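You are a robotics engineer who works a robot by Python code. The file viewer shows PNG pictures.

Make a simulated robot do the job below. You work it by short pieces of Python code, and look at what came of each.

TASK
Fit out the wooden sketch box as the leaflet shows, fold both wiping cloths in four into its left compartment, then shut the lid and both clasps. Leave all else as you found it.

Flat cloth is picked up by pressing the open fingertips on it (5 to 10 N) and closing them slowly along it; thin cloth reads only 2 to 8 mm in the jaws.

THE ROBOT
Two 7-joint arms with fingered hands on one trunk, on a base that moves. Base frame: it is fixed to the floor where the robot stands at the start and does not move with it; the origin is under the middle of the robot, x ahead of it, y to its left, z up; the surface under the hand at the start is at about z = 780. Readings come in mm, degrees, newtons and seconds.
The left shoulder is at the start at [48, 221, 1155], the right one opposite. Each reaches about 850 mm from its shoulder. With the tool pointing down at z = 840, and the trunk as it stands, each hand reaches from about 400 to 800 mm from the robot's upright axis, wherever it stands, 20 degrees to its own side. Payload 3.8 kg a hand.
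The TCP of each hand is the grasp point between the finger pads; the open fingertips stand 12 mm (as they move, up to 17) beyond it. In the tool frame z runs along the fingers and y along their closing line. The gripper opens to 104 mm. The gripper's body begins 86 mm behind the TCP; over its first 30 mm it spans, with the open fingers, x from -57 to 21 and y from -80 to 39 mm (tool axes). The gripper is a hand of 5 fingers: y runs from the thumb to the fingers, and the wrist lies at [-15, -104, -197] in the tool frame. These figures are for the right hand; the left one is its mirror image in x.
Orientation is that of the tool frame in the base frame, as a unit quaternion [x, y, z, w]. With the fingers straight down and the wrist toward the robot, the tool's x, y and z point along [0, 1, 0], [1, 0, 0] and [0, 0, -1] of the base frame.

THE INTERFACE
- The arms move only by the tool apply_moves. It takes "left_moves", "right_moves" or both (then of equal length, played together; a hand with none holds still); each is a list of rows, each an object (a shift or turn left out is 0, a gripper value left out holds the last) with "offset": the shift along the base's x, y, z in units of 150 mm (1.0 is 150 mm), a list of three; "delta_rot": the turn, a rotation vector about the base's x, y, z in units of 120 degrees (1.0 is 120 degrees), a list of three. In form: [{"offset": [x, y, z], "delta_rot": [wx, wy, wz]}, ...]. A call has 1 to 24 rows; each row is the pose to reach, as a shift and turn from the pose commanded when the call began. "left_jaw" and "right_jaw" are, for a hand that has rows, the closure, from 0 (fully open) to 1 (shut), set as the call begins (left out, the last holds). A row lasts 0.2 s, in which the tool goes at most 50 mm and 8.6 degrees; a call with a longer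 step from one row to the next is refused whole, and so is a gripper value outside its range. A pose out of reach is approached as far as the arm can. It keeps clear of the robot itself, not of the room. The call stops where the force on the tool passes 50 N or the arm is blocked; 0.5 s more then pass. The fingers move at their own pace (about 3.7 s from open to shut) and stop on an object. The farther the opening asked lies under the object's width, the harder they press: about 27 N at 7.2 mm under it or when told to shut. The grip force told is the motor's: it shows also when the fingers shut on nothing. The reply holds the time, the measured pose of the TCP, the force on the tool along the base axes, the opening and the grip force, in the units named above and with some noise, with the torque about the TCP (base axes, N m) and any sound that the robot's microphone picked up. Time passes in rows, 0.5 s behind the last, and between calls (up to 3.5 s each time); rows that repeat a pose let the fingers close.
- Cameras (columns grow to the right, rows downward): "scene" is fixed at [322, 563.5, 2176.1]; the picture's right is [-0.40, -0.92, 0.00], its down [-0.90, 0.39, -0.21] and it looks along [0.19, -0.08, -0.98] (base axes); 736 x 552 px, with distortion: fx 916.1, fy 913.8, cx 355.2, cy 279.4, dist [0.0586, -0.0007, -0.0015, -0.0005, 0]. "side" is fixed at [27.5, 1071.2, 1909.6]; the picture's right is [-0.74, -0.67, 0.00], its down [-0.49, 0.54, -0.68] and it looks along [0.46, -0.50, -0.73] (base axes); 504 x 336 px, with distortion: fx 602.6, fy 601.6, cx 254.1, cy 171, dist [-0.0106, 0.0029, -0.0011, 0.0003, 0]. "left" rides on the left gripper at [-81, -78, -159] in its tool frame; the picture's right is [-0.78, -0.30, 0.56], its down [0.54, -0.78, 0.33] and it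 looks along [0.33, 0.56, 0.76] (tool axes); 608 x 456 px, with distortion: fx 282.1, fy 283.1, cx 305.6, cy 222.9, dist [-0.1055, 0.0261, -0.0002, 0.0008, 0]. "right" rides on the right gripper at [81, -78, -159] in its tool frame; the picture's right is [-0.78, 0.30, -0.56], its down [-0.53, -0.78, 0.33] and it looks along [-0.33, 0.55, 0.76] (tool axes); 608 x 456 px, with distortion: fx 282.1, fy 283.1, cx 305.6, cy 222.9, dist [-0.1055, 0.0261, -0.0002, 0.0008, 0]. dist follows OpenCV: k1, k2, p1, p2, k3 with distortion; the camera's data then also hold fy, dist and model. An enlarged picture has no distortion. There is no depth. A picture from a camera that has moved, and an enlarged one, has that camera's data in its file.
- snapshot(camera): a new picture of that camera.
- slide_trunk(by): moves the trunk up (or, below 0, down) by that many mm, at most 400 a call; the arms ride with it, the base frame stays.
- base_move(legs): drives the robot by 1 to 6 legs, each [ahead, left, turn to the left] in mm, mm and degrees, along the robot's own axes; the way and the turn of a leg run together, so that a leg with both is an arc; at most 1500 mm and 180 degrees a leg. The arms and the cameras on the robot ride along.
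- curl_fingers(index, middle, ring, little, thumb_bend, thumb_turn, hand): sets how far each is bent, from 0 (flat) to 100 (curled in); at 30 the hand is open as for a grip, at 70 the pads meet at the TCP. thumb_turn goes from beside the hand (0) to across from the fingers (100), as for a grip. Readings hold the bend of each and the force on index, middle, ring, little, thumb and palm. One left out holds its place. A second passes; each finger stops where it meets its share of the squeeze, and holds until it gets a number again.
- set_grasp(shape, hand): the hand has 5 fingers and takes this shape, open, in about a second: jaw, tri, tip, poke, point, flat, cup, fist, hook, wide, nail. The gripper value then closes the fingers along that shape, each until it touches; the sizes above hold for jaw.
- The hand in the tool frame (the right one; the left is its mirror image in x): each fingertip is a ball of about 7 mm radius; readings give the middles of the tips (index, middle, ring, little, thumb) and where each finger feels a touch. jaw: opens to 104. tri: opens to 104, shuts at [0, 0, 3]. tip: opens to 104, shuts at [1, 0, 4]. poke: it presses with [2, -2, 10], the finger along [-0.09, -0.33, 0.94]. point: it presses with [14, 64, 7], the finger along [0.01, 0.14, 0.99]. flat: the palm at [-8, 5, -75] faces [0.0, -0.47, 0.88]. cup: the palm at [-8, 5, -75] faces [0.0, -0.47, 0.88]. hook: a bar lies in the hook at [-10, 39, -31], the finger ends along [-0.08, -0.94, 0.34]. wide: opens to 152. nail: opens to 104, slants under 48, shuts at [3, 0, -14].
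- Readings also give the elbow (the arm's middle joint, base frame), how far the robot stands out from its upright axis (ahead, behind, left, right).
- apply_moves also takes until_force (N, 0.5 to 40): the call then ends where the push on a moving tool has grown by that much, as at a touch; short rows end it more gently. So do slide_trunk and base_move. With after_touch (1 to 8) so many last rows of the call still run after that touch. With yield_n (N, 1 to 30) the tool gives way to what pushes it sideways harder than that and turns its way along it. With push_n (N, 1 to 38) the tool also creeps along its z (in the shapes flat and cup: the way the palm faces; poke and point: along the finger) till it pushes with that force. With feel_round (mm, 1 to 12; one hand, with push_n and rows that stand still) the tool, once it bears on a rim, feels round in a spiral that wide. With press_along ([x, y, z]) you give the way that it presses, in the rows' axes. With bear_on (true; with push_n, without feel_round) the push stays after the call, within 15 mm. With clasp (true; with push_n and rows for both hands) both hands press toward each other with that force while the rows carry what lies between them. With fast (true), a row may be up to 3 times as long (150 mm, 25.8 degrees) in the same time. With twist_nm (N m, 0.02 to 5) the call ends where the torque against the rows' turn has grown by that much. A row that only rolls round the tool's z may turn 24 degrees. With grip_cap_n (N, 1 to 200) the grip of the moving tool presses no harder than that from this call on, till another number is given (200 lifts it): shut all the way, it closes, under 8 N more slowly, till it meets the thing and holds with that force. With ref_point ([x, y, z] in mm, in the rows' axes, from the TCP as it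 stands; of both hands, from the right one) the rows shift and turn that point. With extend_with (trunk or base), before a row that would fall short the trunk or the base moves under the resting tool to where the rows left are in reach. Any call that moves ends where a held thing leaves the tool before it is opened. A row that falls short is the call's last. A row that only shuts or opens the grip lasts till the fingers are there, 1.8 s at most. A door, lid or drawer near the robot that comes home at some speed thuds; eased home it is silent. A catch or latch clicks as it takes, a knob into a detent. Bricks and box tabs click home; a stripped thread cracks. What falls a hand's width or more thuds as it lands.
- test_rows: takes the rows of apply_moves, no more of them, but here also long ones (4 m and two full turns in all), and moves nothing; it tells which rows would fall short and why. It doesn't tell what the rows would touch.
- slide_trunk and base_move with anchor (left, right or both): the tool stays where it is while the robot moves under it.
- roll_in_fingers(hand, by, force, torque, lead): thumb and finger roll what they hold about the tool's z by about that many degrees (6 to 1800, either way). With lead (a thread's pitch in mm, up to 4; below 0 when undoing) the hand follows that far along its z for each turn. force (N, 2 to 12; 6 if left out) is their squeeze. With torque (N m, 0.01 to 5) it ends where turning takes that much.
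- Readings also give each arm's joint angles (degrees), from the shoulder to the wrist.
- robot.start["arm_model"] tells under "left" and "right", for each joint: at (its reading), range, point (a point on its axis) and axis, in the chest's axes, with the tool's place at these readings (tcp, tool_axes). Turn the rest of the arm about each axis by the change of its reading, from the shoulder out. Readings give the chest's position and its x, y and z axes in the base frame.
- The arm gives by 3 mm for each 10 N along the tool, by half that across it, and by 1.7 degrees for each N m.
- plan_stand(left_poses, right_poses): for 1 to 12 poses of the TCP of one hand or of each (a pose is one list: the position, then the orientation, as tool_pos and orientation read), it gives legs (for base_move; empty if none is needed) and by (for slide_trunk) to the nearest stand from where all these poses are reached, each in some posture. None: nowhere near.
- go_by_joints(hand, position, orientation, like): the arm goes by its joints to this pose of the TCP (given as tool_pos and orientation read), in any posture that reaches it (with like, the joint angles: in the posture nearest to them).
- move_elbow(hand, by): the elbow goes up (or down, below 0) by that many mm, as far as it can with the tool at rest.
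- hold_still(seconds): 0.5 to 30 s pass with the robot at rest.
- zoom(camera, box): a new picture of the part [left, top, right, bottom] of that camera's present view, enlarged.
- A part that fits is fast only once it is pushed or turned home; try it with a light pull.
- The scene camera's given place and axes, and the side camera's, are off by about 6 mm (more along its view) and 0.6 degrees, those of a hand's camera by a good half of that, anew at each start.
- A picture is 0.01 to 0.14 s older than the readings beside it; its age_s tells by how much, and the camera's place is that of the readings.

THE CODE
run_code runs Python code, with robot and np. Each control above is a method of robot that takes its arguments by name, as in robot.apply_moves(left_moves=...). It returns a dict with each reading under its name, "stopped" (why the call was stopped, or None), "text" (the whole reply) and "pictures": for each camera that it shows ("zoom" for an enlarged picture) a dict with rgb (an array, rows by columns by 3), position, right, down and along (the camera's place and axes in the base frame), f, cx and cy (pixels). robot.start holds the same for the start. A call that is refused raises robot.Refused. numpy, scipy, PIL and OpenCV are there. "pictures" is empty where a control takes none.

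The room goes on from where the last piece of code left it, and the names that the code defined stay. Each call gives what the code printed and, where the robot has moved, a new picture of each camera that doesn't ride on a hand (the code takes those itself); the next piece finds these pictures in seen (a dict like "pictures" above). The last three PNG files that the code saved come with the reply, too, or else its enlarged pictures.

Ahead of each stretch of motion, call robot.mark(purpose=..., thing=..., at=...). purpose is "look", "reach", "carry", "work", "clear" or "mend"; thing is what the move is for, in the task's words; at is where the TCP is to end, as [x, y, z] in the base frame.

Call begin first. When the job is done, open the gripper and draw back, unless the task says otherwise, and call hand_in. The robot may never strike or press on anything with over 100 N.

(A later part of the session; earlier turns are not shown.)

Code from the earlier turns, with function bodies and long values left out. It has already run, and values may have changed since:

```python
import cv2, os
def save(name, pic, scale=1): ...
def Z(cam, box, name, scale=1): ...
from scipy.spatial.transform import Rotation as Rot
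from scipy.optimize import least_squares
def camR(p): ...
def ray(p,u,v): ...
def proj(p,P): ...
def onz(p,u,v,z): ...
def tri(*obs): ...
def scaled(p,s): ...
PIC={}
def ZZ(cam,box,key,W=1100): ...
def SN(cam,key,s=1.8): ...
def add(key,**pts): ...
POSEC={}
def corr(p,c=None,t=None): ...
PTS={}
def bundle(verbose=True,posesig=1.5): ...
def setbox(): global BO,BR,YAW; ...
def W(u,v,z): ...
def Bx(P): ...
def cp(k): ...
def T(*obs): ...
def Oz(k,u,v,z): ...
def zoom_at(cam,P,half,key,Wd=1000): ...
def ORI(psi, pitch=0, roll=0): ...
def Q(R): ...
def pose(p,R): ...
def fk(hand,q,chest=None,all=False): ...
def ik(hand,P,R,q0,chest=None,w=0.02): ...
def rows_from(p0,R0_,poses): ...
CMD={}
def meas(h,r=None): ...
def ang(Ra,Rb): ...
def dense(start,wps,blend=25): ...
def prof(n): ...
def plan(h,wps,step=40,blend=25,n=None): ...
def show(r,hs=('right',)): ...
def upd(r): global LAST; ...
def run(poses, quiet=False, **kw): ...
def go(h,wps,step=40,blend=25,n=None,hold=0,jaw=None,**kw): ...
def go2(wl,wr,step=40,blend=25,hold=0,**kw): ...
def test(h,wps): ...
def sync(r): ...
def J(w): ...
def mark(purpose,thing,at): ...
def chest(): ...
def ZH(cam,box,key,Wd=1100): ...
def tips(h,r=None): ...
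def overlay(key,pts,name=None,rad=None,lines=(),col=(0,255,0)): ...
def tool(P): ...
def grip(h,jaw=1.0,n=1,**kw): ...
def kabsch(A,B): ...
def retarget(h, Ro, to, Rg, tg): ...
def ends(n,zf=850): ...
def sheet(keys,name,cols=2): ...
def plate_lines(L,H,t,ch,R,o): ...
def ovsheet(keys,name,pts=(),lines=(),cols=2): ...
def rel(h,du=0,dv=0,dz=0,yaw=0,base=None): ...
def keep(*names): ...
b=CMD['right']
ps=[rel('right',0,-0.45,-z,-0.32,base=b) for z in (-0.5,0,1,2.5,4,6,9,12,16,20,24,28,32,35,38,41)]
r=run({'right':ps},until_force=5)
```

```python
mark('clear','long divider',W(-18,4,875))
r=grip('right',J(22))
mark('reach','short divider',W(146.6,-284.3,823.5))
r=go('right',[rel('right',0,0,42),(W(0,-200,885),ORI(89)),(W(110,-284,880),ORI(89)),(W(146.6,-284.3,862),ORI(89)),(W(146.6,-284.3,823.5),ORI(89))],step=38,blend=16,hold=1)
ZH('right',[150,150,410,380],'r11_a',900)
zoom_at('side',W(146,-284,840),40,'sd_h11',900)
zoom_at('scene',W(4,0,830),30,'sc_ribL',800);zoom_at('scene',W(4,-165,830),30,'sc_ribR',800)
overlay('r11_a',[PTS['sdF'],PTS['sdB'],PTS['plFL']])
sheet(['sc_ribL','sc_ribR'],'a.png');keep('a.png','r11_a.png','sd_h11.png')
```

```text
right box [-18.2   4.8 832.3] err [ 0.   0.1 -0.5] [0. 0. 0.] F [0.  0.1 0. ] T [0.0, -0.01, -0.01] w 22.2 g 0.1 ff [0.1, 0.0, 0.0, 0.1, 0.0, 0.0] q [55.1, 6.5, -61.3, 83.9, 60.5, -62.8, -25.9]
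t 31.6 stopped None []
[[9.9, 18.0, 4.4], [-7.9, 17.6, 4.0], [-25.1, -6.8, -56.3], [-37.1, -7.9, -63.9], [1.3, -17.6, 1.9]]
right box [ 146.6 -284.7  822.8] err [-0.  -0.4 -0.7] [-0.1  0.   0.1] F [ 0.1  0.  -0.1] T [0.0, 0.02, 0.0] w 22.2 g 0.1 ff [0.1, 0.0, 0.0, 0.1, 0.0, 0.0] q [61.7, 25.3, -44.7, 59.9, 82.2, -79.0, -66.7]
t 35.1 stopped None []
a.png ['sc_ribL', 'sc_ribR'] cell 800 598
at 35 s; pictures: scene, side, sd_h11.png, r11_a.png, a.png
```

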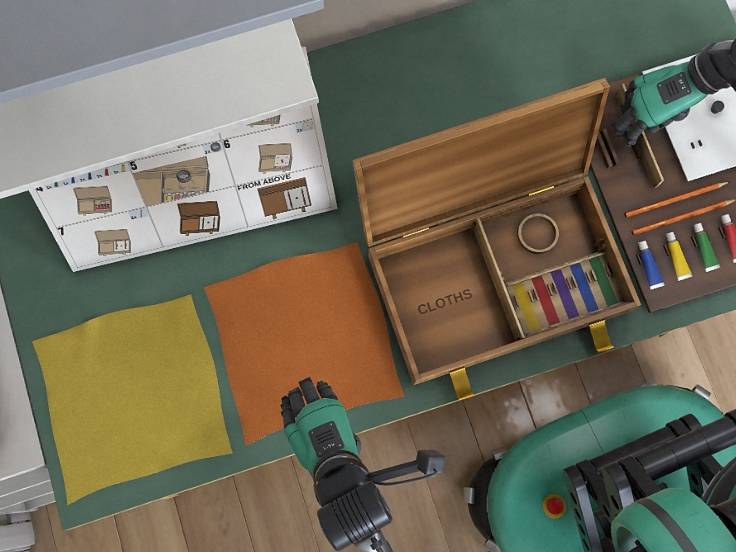

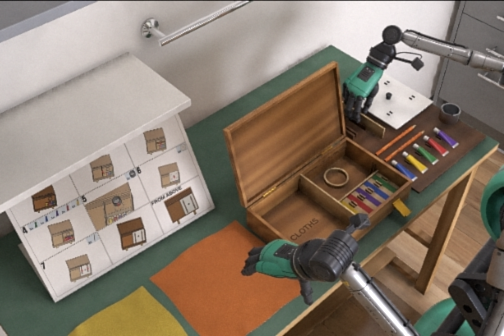

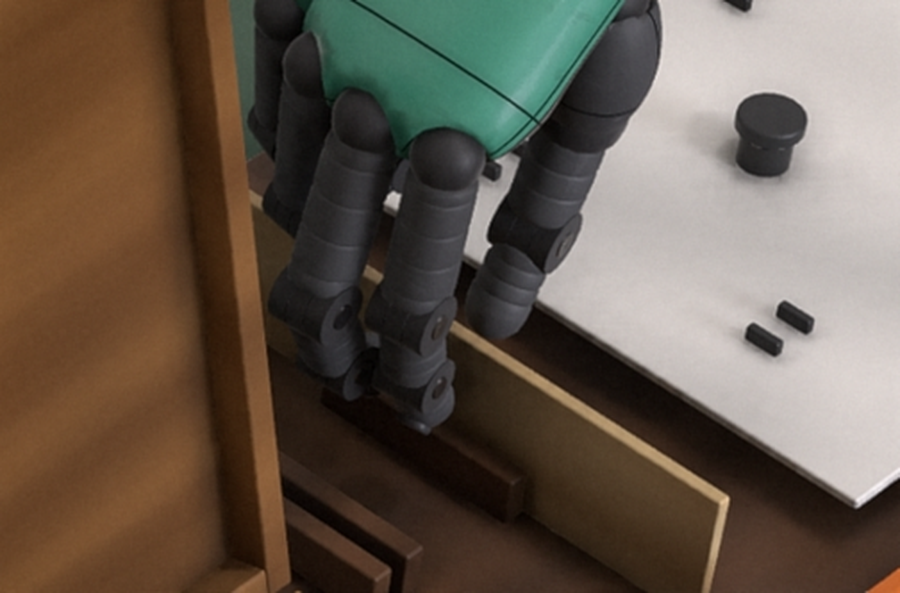

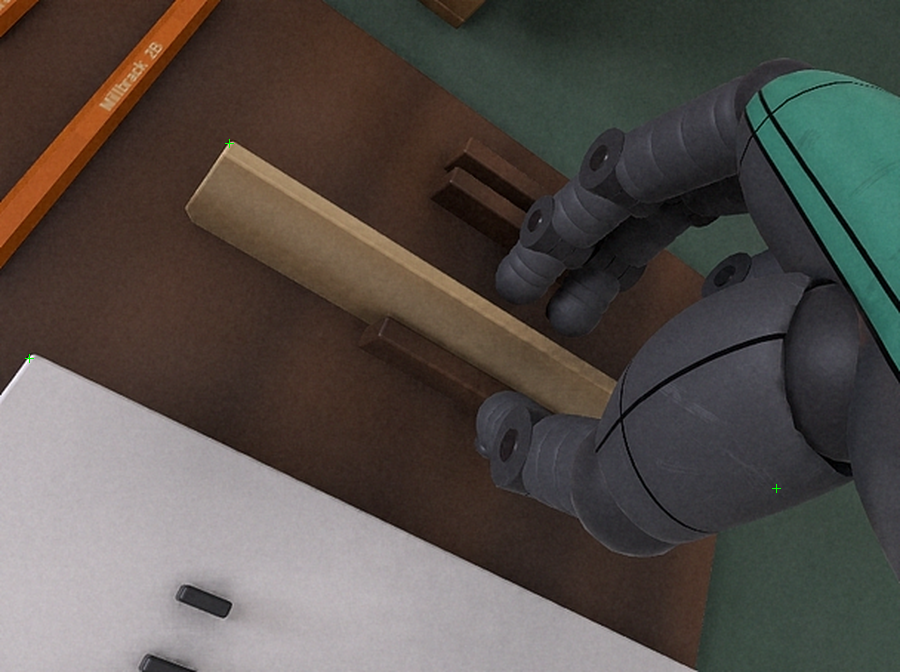

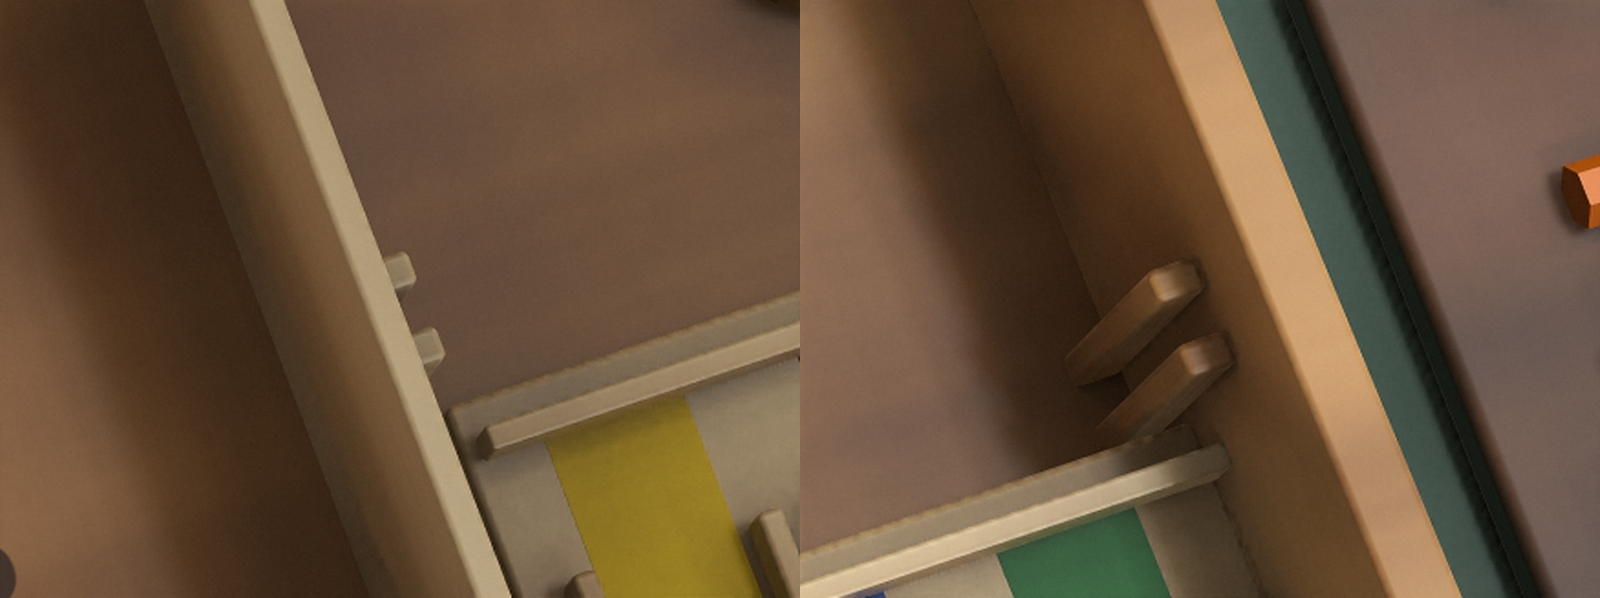

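```python
print([Oz('sc_ribL',*uv,828) for uv in [(402,270),(430,346)]],[Oz('sc_ribR',*uv,828) for uv in [(376,278),(406,354)]])
print('div right face',Oz('sc_ribL',385,262,841.5),'wall',Oz('sc_ribR',259,250,843.8))
r=grip('right',1.0,grip_cap_n=18)
mark('carry','short divider',W(4,-82,822))
wp=[(W(146.6,-284.3,862),ORI(89)),(W(110,-284,888),ORI(85)),(W(20,-240,896),ORI(40)),(W(4,-120,896),ORI(0)),(W(4,-82,889),ORI(0))]
test('right',wp)
```

```text
[array([  9. ,  -1.9, 828. ]), array([ -0.2,  -1.7, 828. ])] [array([   8.3, -163.5,  828. ]), array([  -1.1, -163.3,  828. ])]
div right face [  8.3   2.6 841.5] wall [  13.  -146.9  843.8]
right box [ 146.4 -284.   822.9] err [-0.2  0.4 -0.6] [-0.1  0.   0.1] F [-0.2  1.6  0.1] T [0.02, 0.02, -0.02] w 0.0 g 17.7 ff [9.7, 7.3, 0.1, 0.1, 15.6, 0.1] q [61.6, 25.4, -44.7, 60.0, 82.3, -79.0, -66.6]
t 36.8 stopped None []
[[7.8, 5.3, 4.7], [-9.8, 6.4, 4.1], [-24.7, -6.6, -58.8], [-35.8, -7.0, -65.9], [-1.2, -7.7, 3.1]]
every row is in reach
right fingertips at the last pose, as now bent (base frame): [[512.0, 185.0, 885.0], [512.0, 168.0, 885.0], [498.0, 153.0, 949.0], [497.0, 142.0, 955.0], [499.0, 178.0, 886.0]]
at 37 s; pictures: scene, side
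```

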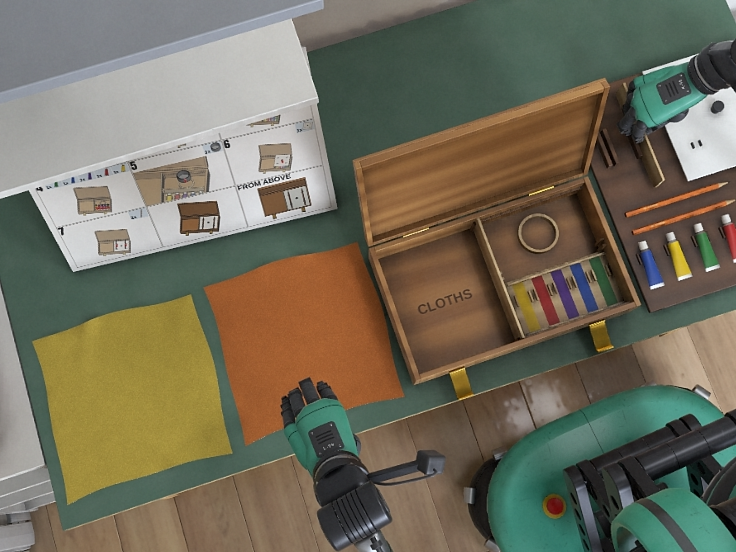

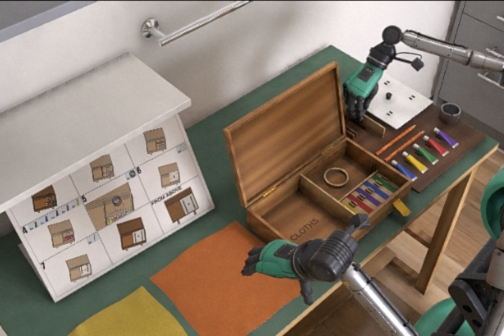

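```python
r=go('right',wp,step=36,blend=16,hold=1); print(r['right_fingertips'])
q=SN('right','r12_full'); q['pose']='r12'
zoom_at('scene',W(4,-82,860),75,'sc_h12',1300)
zoom_at('side',W(4,-82,870),55,'sd_h12',1200)
```

```text
right box [  3.2 -82.  889.1] err [-0.8  0.   0.1] [-0.1  0.2 -0.1] F [0.1 0.  0. ] T [0.02, 0.02, 0.01] w 0.0 g 17.7 ff [8.6, 7.4, 0.1, 0.0, 16.0, 0.0] q [57.3, 6.0, -65.2, 102.0, 13.6, -104.4, 71.0]
t 41.1 stopped None []
[[7.0, 4.9, 4.2], [-7.4, 6.3, 2.5], [-24.9, -3.9, -66.3], [-36.9, -5.9, -70.4], [-1.2, -8.0, 2.6]]
at 41 s; pictures: scene, side, r12_full.png, sc_h12.png, sd_h12.png
```

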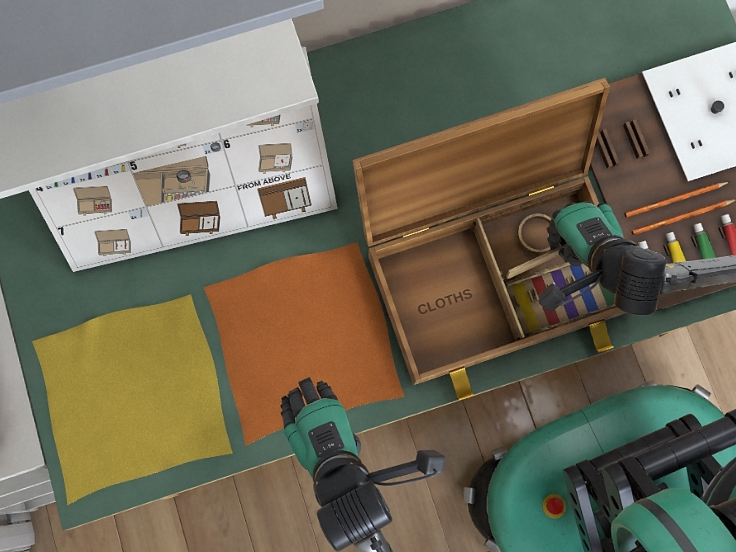

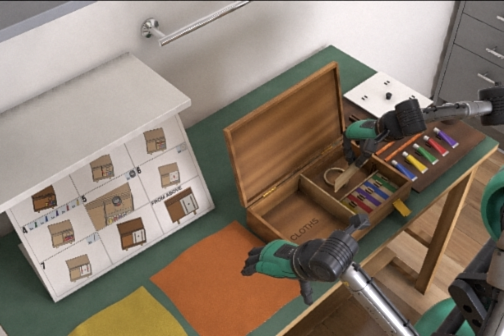

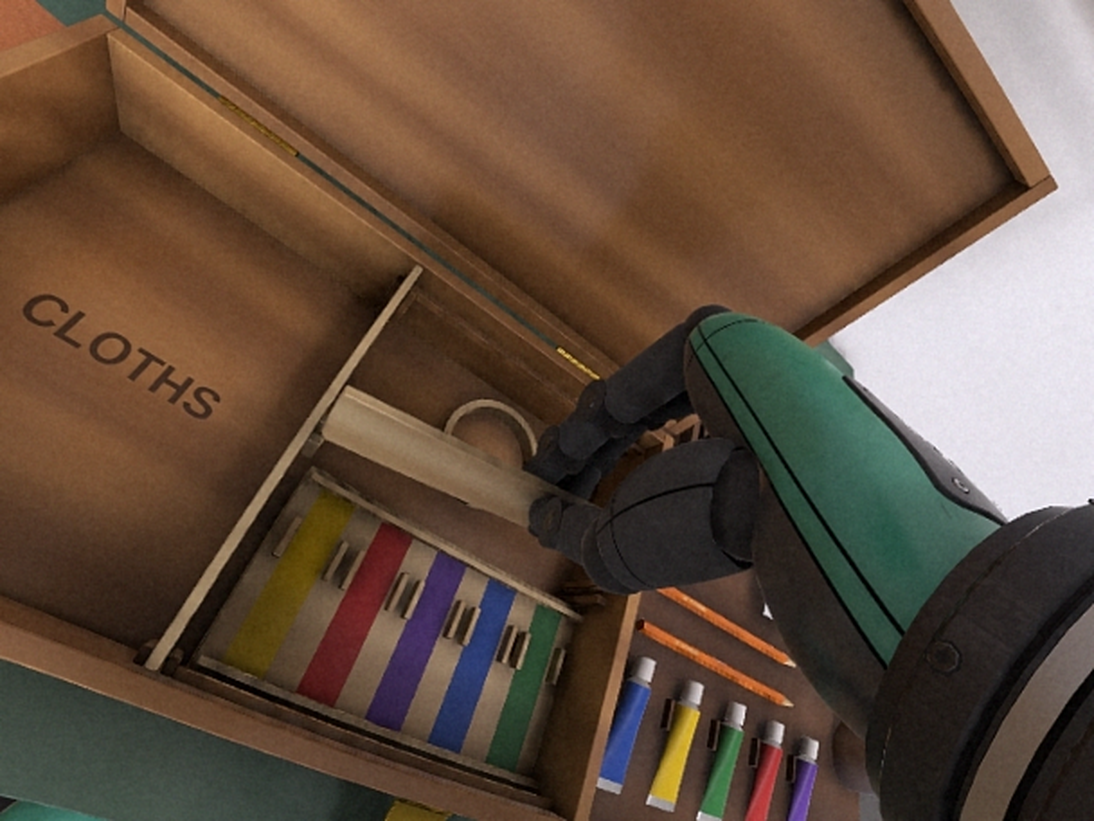

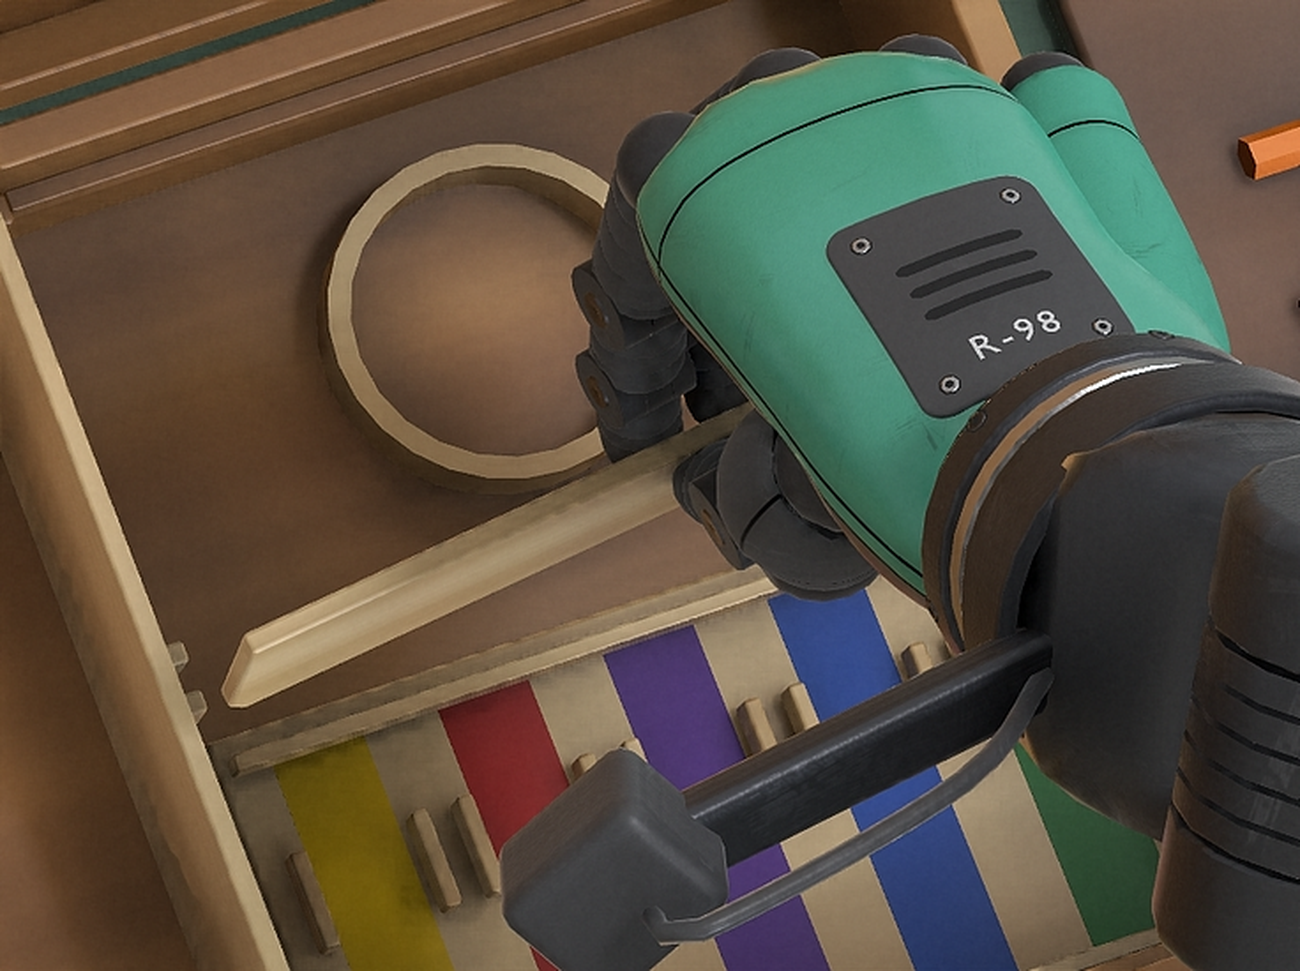

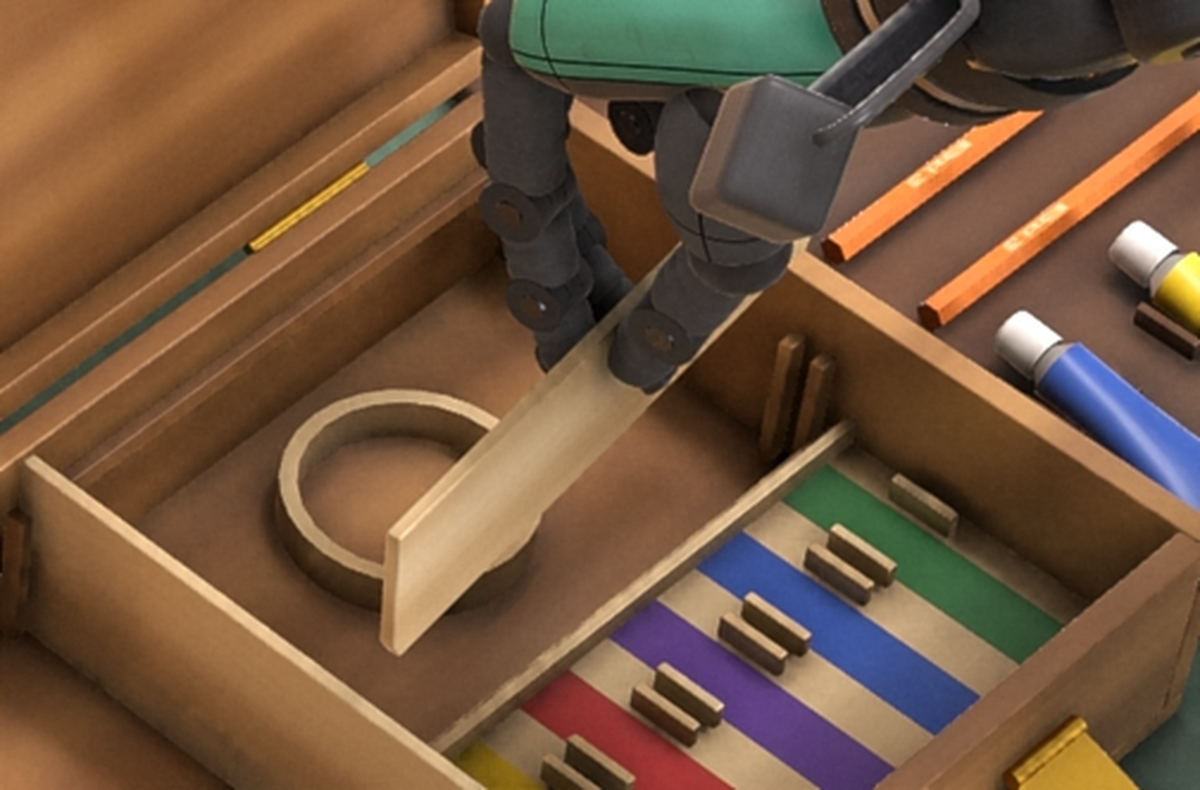

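```python
def fit_obj(points,edges,x0,prior=None):
    # points: (key,(u,v),P_obj); edges: (key,[(u,v)..],A_obj,B_obj); x=[t(3), rotvec deg(3)] in box frame
    cps={k:cp(k) for k in {e[0] for e in points}|{e[0] for e in edges}}
    def res(x):
        R=Rot.from_rotvec(np.radians(x[3:6])).as_matrix(); f=lambda P: W(*(R@np.array(P,float)+x[:3])); r=[]
        for k,uv,P in points:
            o,d=ray(cps[k],*uv); e=f(P)-o; r+=list(e-d*(e@d))
        for k,uvs,A,B in edges:
            a,b=f(A),f(B)
            for uv in uvs:
                o,d=ray(cps[k],*uv); n=np.cross(d,b-a); r.append((a-o)@n/np.linalg.norm(n))
        if prior is not None: r+=list((x-np.array(x0))*np.array(prior))
        return np.array(r)
    s=least_squares(res,np.array(x0,float)); R=Rot.from_rotvec(np.radians(s.x[3:6])).as_matrix()
    print('fit t',s.x[:3],'rot',s.x[3:].round(2).tolist(),'res',s.fun.round(1))
    return R,s.x[:3]
ZH('right',[160,195,360,345],'r12_a',1200)
t=3.4;H=41.5;L=166
Ro,to=fit_obj([('sc_h12',(248,637),(0,83,0)),('sd_h12',(394,536),(0,83,0)),('sc_h12',(226,697),(0,83,-H+3.5)),('sd_h12',(388,648),(0,83,-H+3.5))],
 [('sc_h12',[(300,604),(745,405)],(t/2,83,0),(t/2,-83,0)),('sd_h12',[(420,499),(681,241)],(t/2,83,0),(t/2,-83,0)),
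  ('sc_h12',[(300,682),(680,508)],(-t/2,83,-H),(-t/2,-83,-H)),('sd_h12',[(402,654),(680,375),(755,295)],(-t/2,83,-H),(-t/2,-83,-H))],[4,-82,896,0,0,0])
RZ=Rot.from_euler('z',90,degrees=True).as_matrix()
ls=plate_lines(L,H,t,3.5,Ro@RZ,to)
overlay('r12_a',[PTS[n] for n in ['ring','sy1','sy2','sr1','sr2','sp1','sp2']],lines=ls);overlay('sc_h12',[],lines=ls);overlay('sd_h12',[],lines=ls)
```

```text
fit t [  4.4 -81.8 897.6] rot [-2.83, 2.68, 5.33] res [-0.8 -0.1 -0.1  0.6  0.1  0.2 -0.2 -0.6  0.1  0.   0.5 -0.4  0.6  0.1 -0.5 -0.5 -0.4 -0.2  0.1 -0.1  0.6]
at 41 s; pictures: r12_a.png, sc_h12.png, sd_h12.png
```

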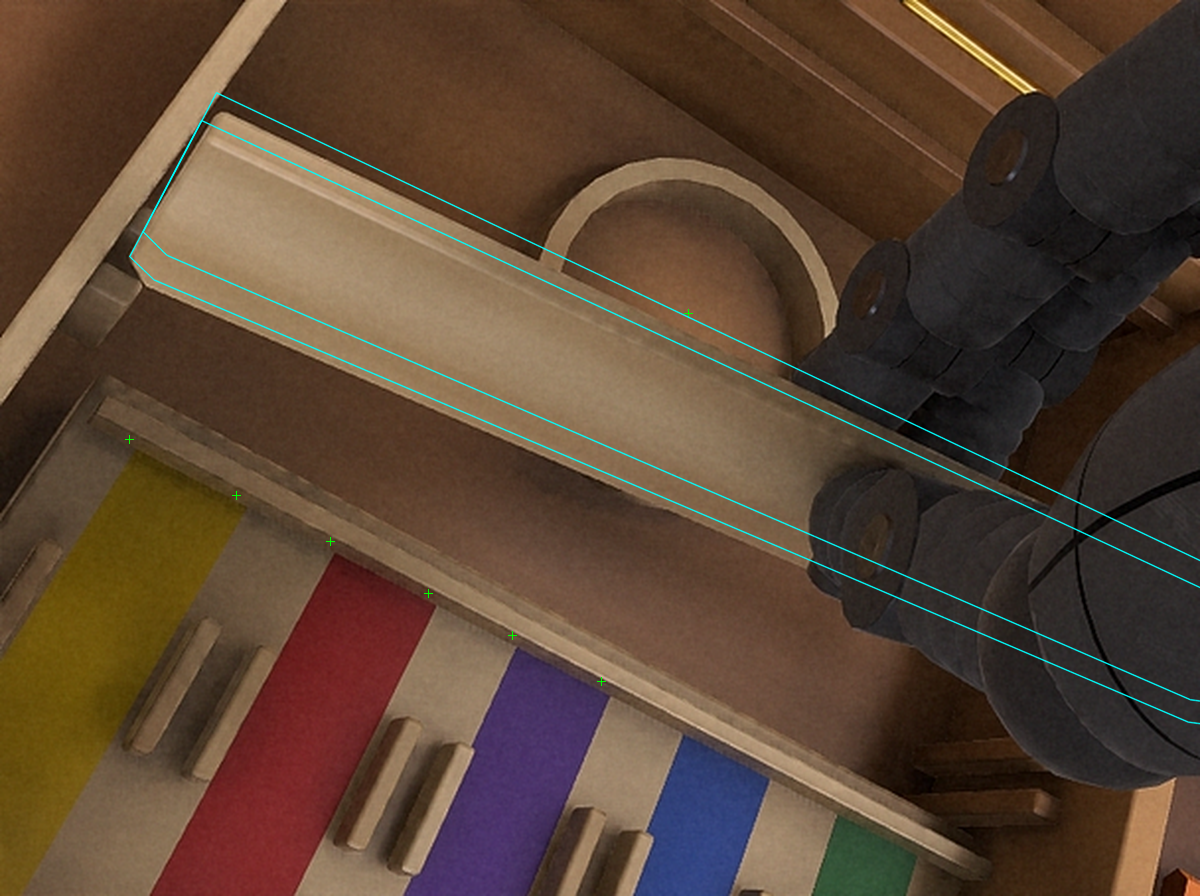

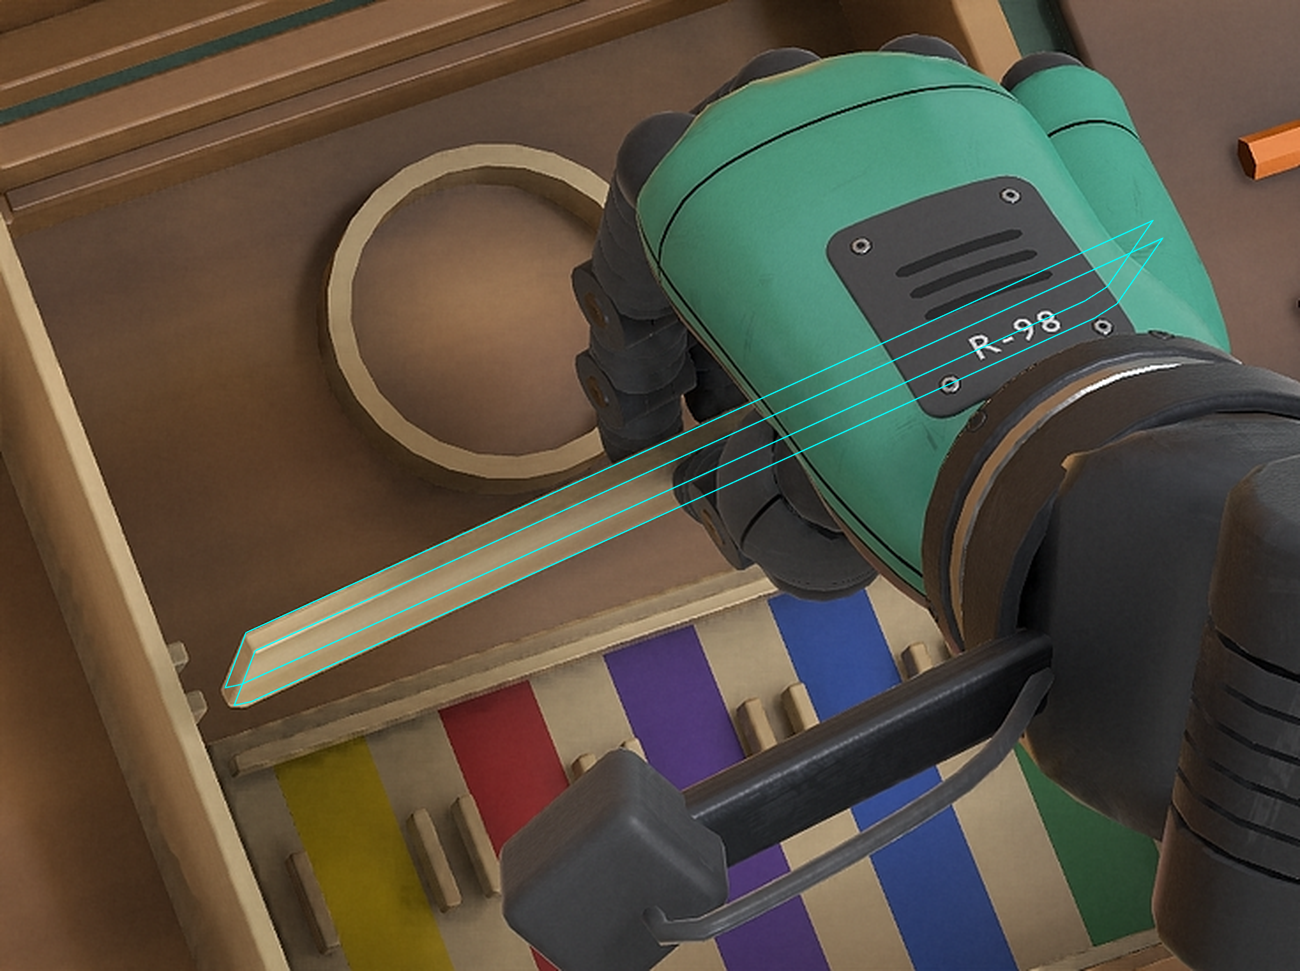

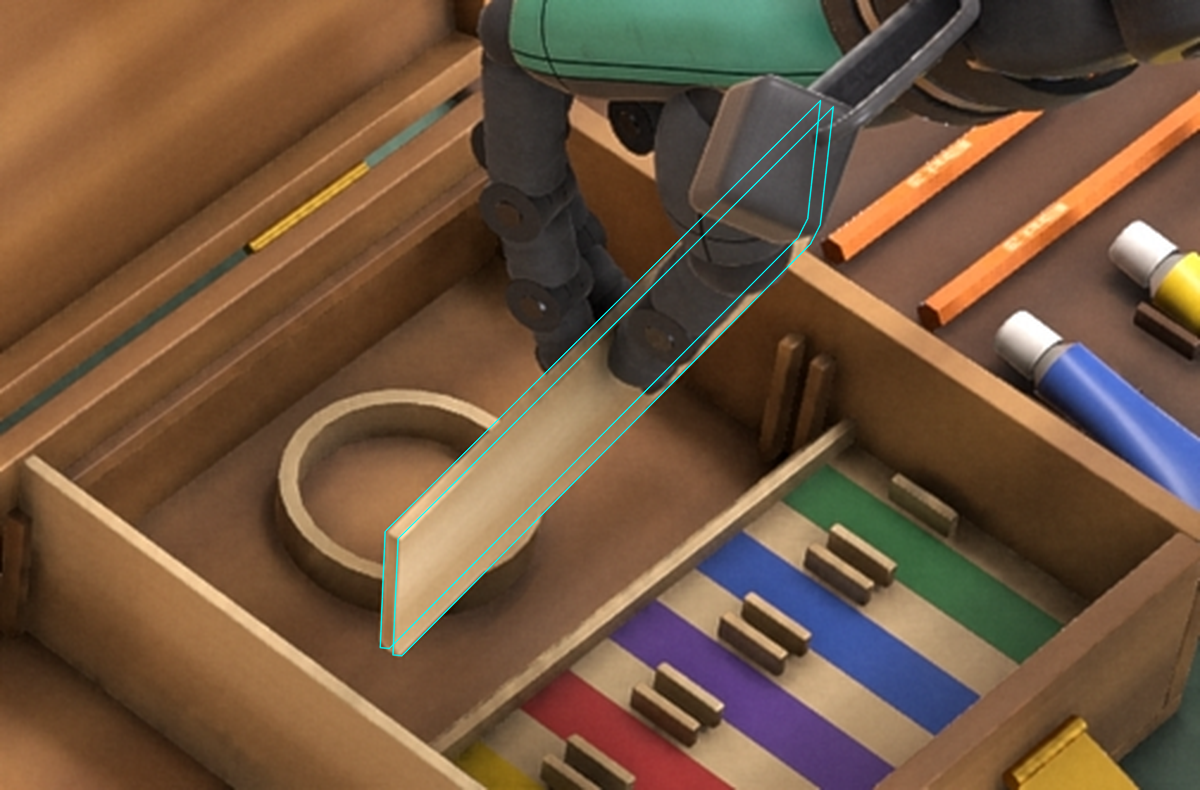

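```python
def locpose(pose,obs,sig=3.0):
    def res(t):
        r=[]
        for k,uv,P in obs:
            P=PTS[P] if isinstance(P,str) else P
            o,d=ray(corr(PIC[k],t=t),*uv); e=P-o; r+=list((e-d*(e@d))/0.4)
        return np.r_[r,t/sig]
    s=least_squares(res,np.zeros(3),loss='soft_l1'); POSEC[pose]=s.x; print(pose,'offset(box)',BR.T@s.x,'res',(np.linalg.norm(s.fun[:-3].reshape(-1,3),axis=1)*0.4).round(1))
locpose('r12',[('r12_a',(135,449),'sy1'),('r12_a',(244,508),'sy2'),('r12_a',(337,553),'sr1'),('r12_a',(436,605),'sr2'),('r12_a',(519,647),'sp1'),('r12_a',(609,694),'sp2'),
 ('r12_full',(219,96),'h1'),('r12_full',(297,154),'h2'),('r12_full',(557,348),'h3'),('r12_full',(1057,186),'lidRo'),('r12_full',(794,706),'pen2'),('r12_a',(1045,806),W(-1.1,-163.3,828))])
for H in (41.5,):
  Ro,to=fit_obj([('sc_h12',(248,637),(0,83,0)),('sd_h12',(394,536),(0,83,0)),('sc_h12',(226,697),(0,83,-H+3.5)),('sd_h12',(388,648),(0,83,-H+3.5)),('r12_a',(214,126),(0,83,0)),('r12_a',(132,262),(-t/2,83,-H+3.5))],
 [('sc_h12',[(300,604),(745,405)],(t/2,83,0),(t/2,-83,0)),('sd_h12',[(420,499),(681,241)],(t/2,83,0),(t/2,-83,0)),
  ('sc_h12',[(300,682),(680,508)],(-t/2,83,-H),(-t/2,-83,-H)),('sd_h12',[(402,654),(680,375),(755,295)],(-t/2,83,-H),(-t/2,-83,-H)),
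  ('r12_a',[(228,113),(540,260),(1030,496)],(t/2,83,0),(t/2,-83,0)),('r12_a',[(148,287),(808,566)],(-t/2,83,-H),(-t/2,-83,-H))],[4,-82,896,0,0,0])
```

```text
r12 offset(box) [ 1.5  1.5 -1.3] res [0.3 0.2 0.1 0.1 0.1 0.1 0.8 1.  0.5 9.  1.  0.8]
fit t [  4.2 -81.7 897.1] rot [-2.36, 2.24, 5.47] res [-1.1 -0.  -0.1  0.5  0.   0.2 -0.1 -0.2  0.   0.2  0.7 -0.4  0.4 -0.   0.2 -0.5 -0.5 -0.2  0.8  0.2 -0.3 -0.3 -0.5 -0.4 -0.  -0.1  0.7 -0.2 -0.2
 -0.5 -0.   0.2]
at 41 s; pictures: none, as the robot has not moved
```

```python
Rg=Rot.from_euler('z',-0.28,degrees=True).as_matrix()
a=retarget('right',Ro,to,Rg,np.array([4.0,-82.2,890.]));b=retarget('right',Ro,to,Rg,np.array([4.0,-82.2,873.]))
r=go('right',[a,b],step=9,blend=3,hold=1,until_force=4); print(r['right_fingertips'])
def ends2(n,top):
    ZH('right',[160,195,360,345],f'r{n}_a',1200)
    zoom_at('scene',W(4,-45,top-20),42,f'sc_h{n}',1200)
    zoom_at('side',W(4,-82,top-15),42,f'sd_h{n}',1200)
    POSEC[f'r{n}']=POSEC['r12']
    ls=plate_lines(L,H,t,3.5,Rg@RZ,np.array([4.0,-82.2,top]))
    rb=[W(9,-1.9,828),W(-0.2,-1.7,828),W(8.3,-163.5,828),W(-1.1,-163.3,828)]
    overlay(f'r{n}_a',[PTS[k] for k in ['sy1','sy2','sr1','sr2','sp1','sp2']]+rb,lines=ls);overlay(f'sc_h{n}',rb,lines=ls);overlay(f'sd_h{n}',rb,lines=ls)
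ends2(13,873)
```

```text
right box [  4.  -82.3 864.6] err [-0.  -0.1 -0.2] [ 0.  -0.1 -0.1] F [ 0.   0.  -0.2] T [0.0, 0.0, -0.01] w 0.0 g 17.5 ff [8.9, 7.4, 0.0, 0.0, 16.3, 0.0] q [53.9, 6.3, -67.2, 101.6, 7.6, -102.8, 77.8]
t 43.3 stopped None []
[[7.0, 4.9, 4.2], [-8.9, 5.7, 3.9], [-24.9, -3.9, -66.3], [-36.9, -5.9, -70.4], [-1.2, -8.0, 2.6]]
at 43 s; pictures: scene, side, r13_a.png, sc_h13.png, sd_h13.png
```

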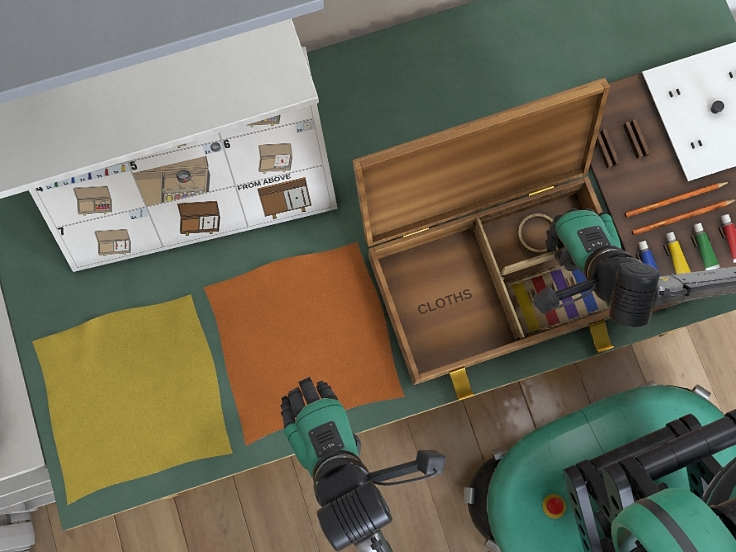

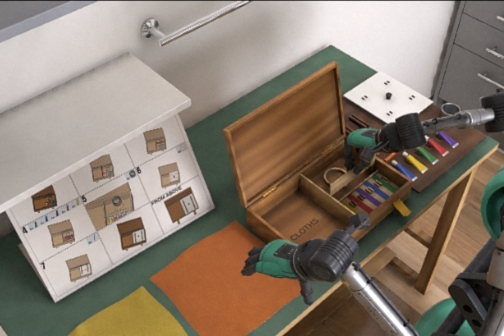

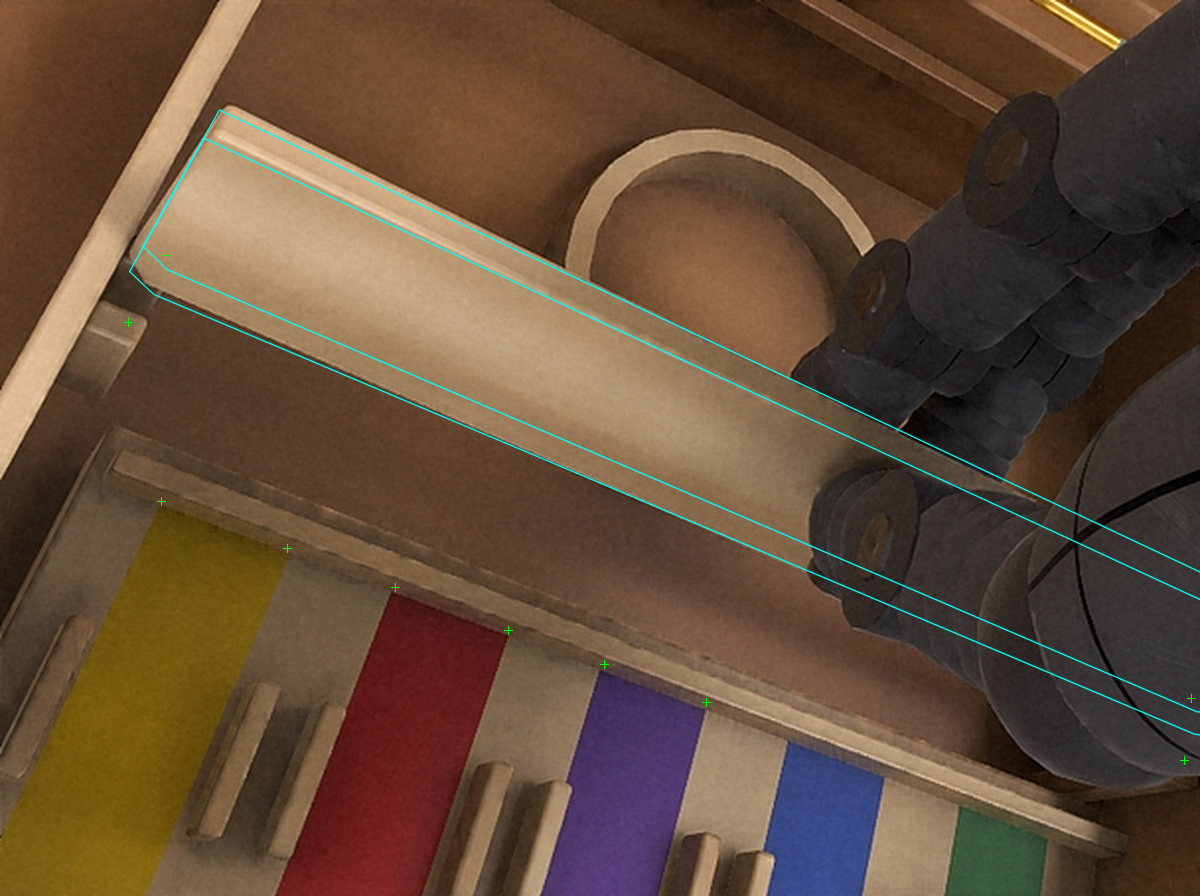

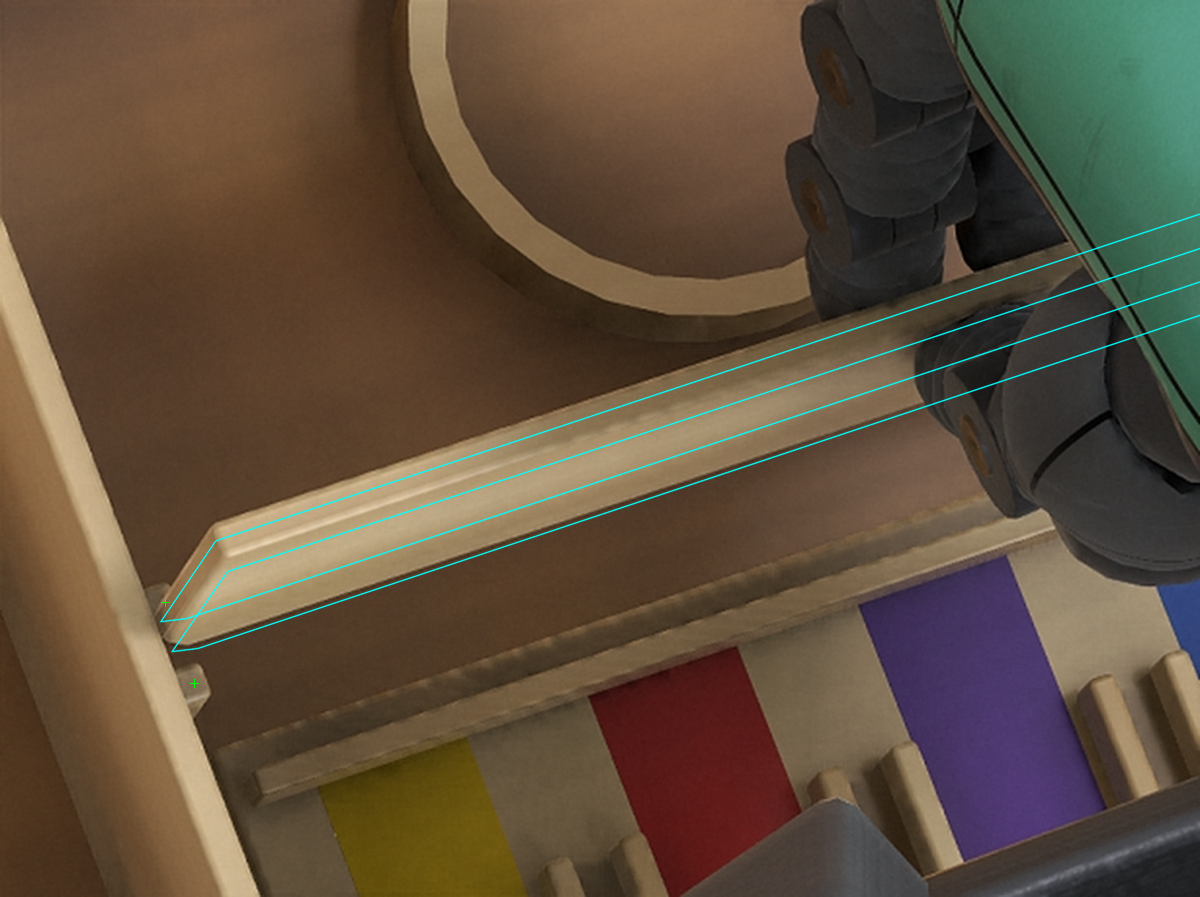

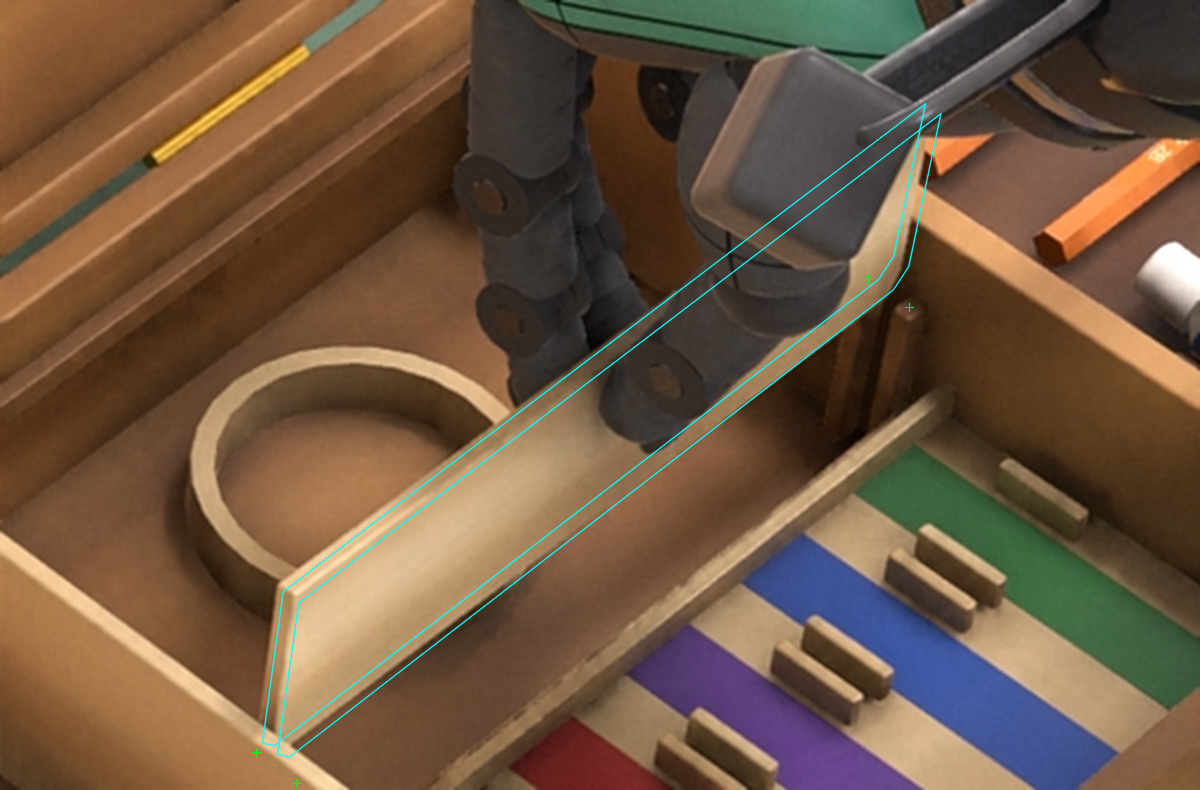

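```python
locpose('r13',[('r13_a',(158,505),'sy1'),('r13_a',(288,555),'sy2'),('r13_a',(393,592),'sr1'),('r13_a',(507,636),'sr2'),('r13_a',(601,670),'sp1'),('r13_a',(706,709),'sp2'),('r13_a',(1122,45),'h3')][:6])
Ro,to=fit_obj([('sc_h13',(221,538),(0,83,0)),('sd_h13',(288,589),(0,83,0)),('r13_a',(219,119),(0,83,0)),('r13_a',(131,256),(-t/2,83,-H+3.5))],
 [('sc_h13',[(230,519),(820,323),(1069,243)],(t/2,83,0),(t/2,-83,0)),('sd_h13',[(300,568),(510,413),(640,316)],(t/2,83,0),(t/2,-83,0)),
  ('sc_h13',[(192,643),(918,406)],(-t/2,83,-H),(-t/2,-83,-H)),('sd_h13',[(293,744),(600,507),(888,284)],(-t/2,83,-H),(-t/2,-83,-H)),
  ('r13_a',[(238,106),(590,281),(1035,497)],(t/2,83,0),(t/2,-83,0)),('r13_a',[(155,286),(808,568)],(-t/2,83,-H),(-t/2,-83,-H))],[4,-82,873,0,0,0])
print('feet',Ro@np.array([0,80,-H])+to,Ro@np.array([0,-80,-H])+to)
```

```text
r13 offset(box) [ 2.3  1.5 -1.3] res [0.3 0.4 0.1 0.  0.3 0.3]
fit t [  5.3 -82.5 872.5] rot [0.95, -0.04, -0.21] res [-0.4  0.2 -0.1  0.2  0.   0.1  0.1  0.1  0.  -0.8 -0.2 -0.3  0.3  0.4  0.2 -0.2 -0.4 -0.4 -0.6 -0.9 -0.2  0.2  0.8  0.3 -0.2 -0.5  0.2  0. ]
feet [  5.7  -1.8 832.3] [   5.1 -161.8  829.6]
at 43 s; pictures: none, as the robot has not moved
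```

```python
Rg2=Rot.from_rotvec(np.radians([0.4,0,-0.28])).as_matrix()
ps=[retarget('right',Ro,to,Rg2,np.array([4.0,-82.3,z])) for z in (872.7,872.2,871,869.5,868,866.5,865,863,860,856,852,848,844,840,836,832,829,826,824)]
r=run({'right':ps},until_force=4); print(r['right_fingertips'])
ends2(14,Bx(meas('right')[0])[2]+8)
```

```text
right box [  2.2 -81.  849.7] err [0. 0. 0.] [0. 0. 0.] F [0.6 2.4 1. ] T [-0.06, 0.03, 0.01] w 0.0 g 18.3 ff [8.4, 7.6, 0.1, 0.0, 15.9, 0.0] q [52.7, 6.1, -68.2, 100.3, 6.5, -101.6, 78.1]
t 46.2 stopped stopped in row 12 (right hand): the force on the tool changed by as much as was asked; the commanded pose now lies on the row's line, as far along as the tool got []
[[7.0, 4.9, 4.2], [-10.5, 6.1, 2.6], [-24.9, -3.9, -66.3], [-36.9, -5.9, -70.4], [-1.2, -8.0, 2.6]]
at 46 s; pictures: scene, side, r14_a.png, sc_h14.png, sd_h14.png
```

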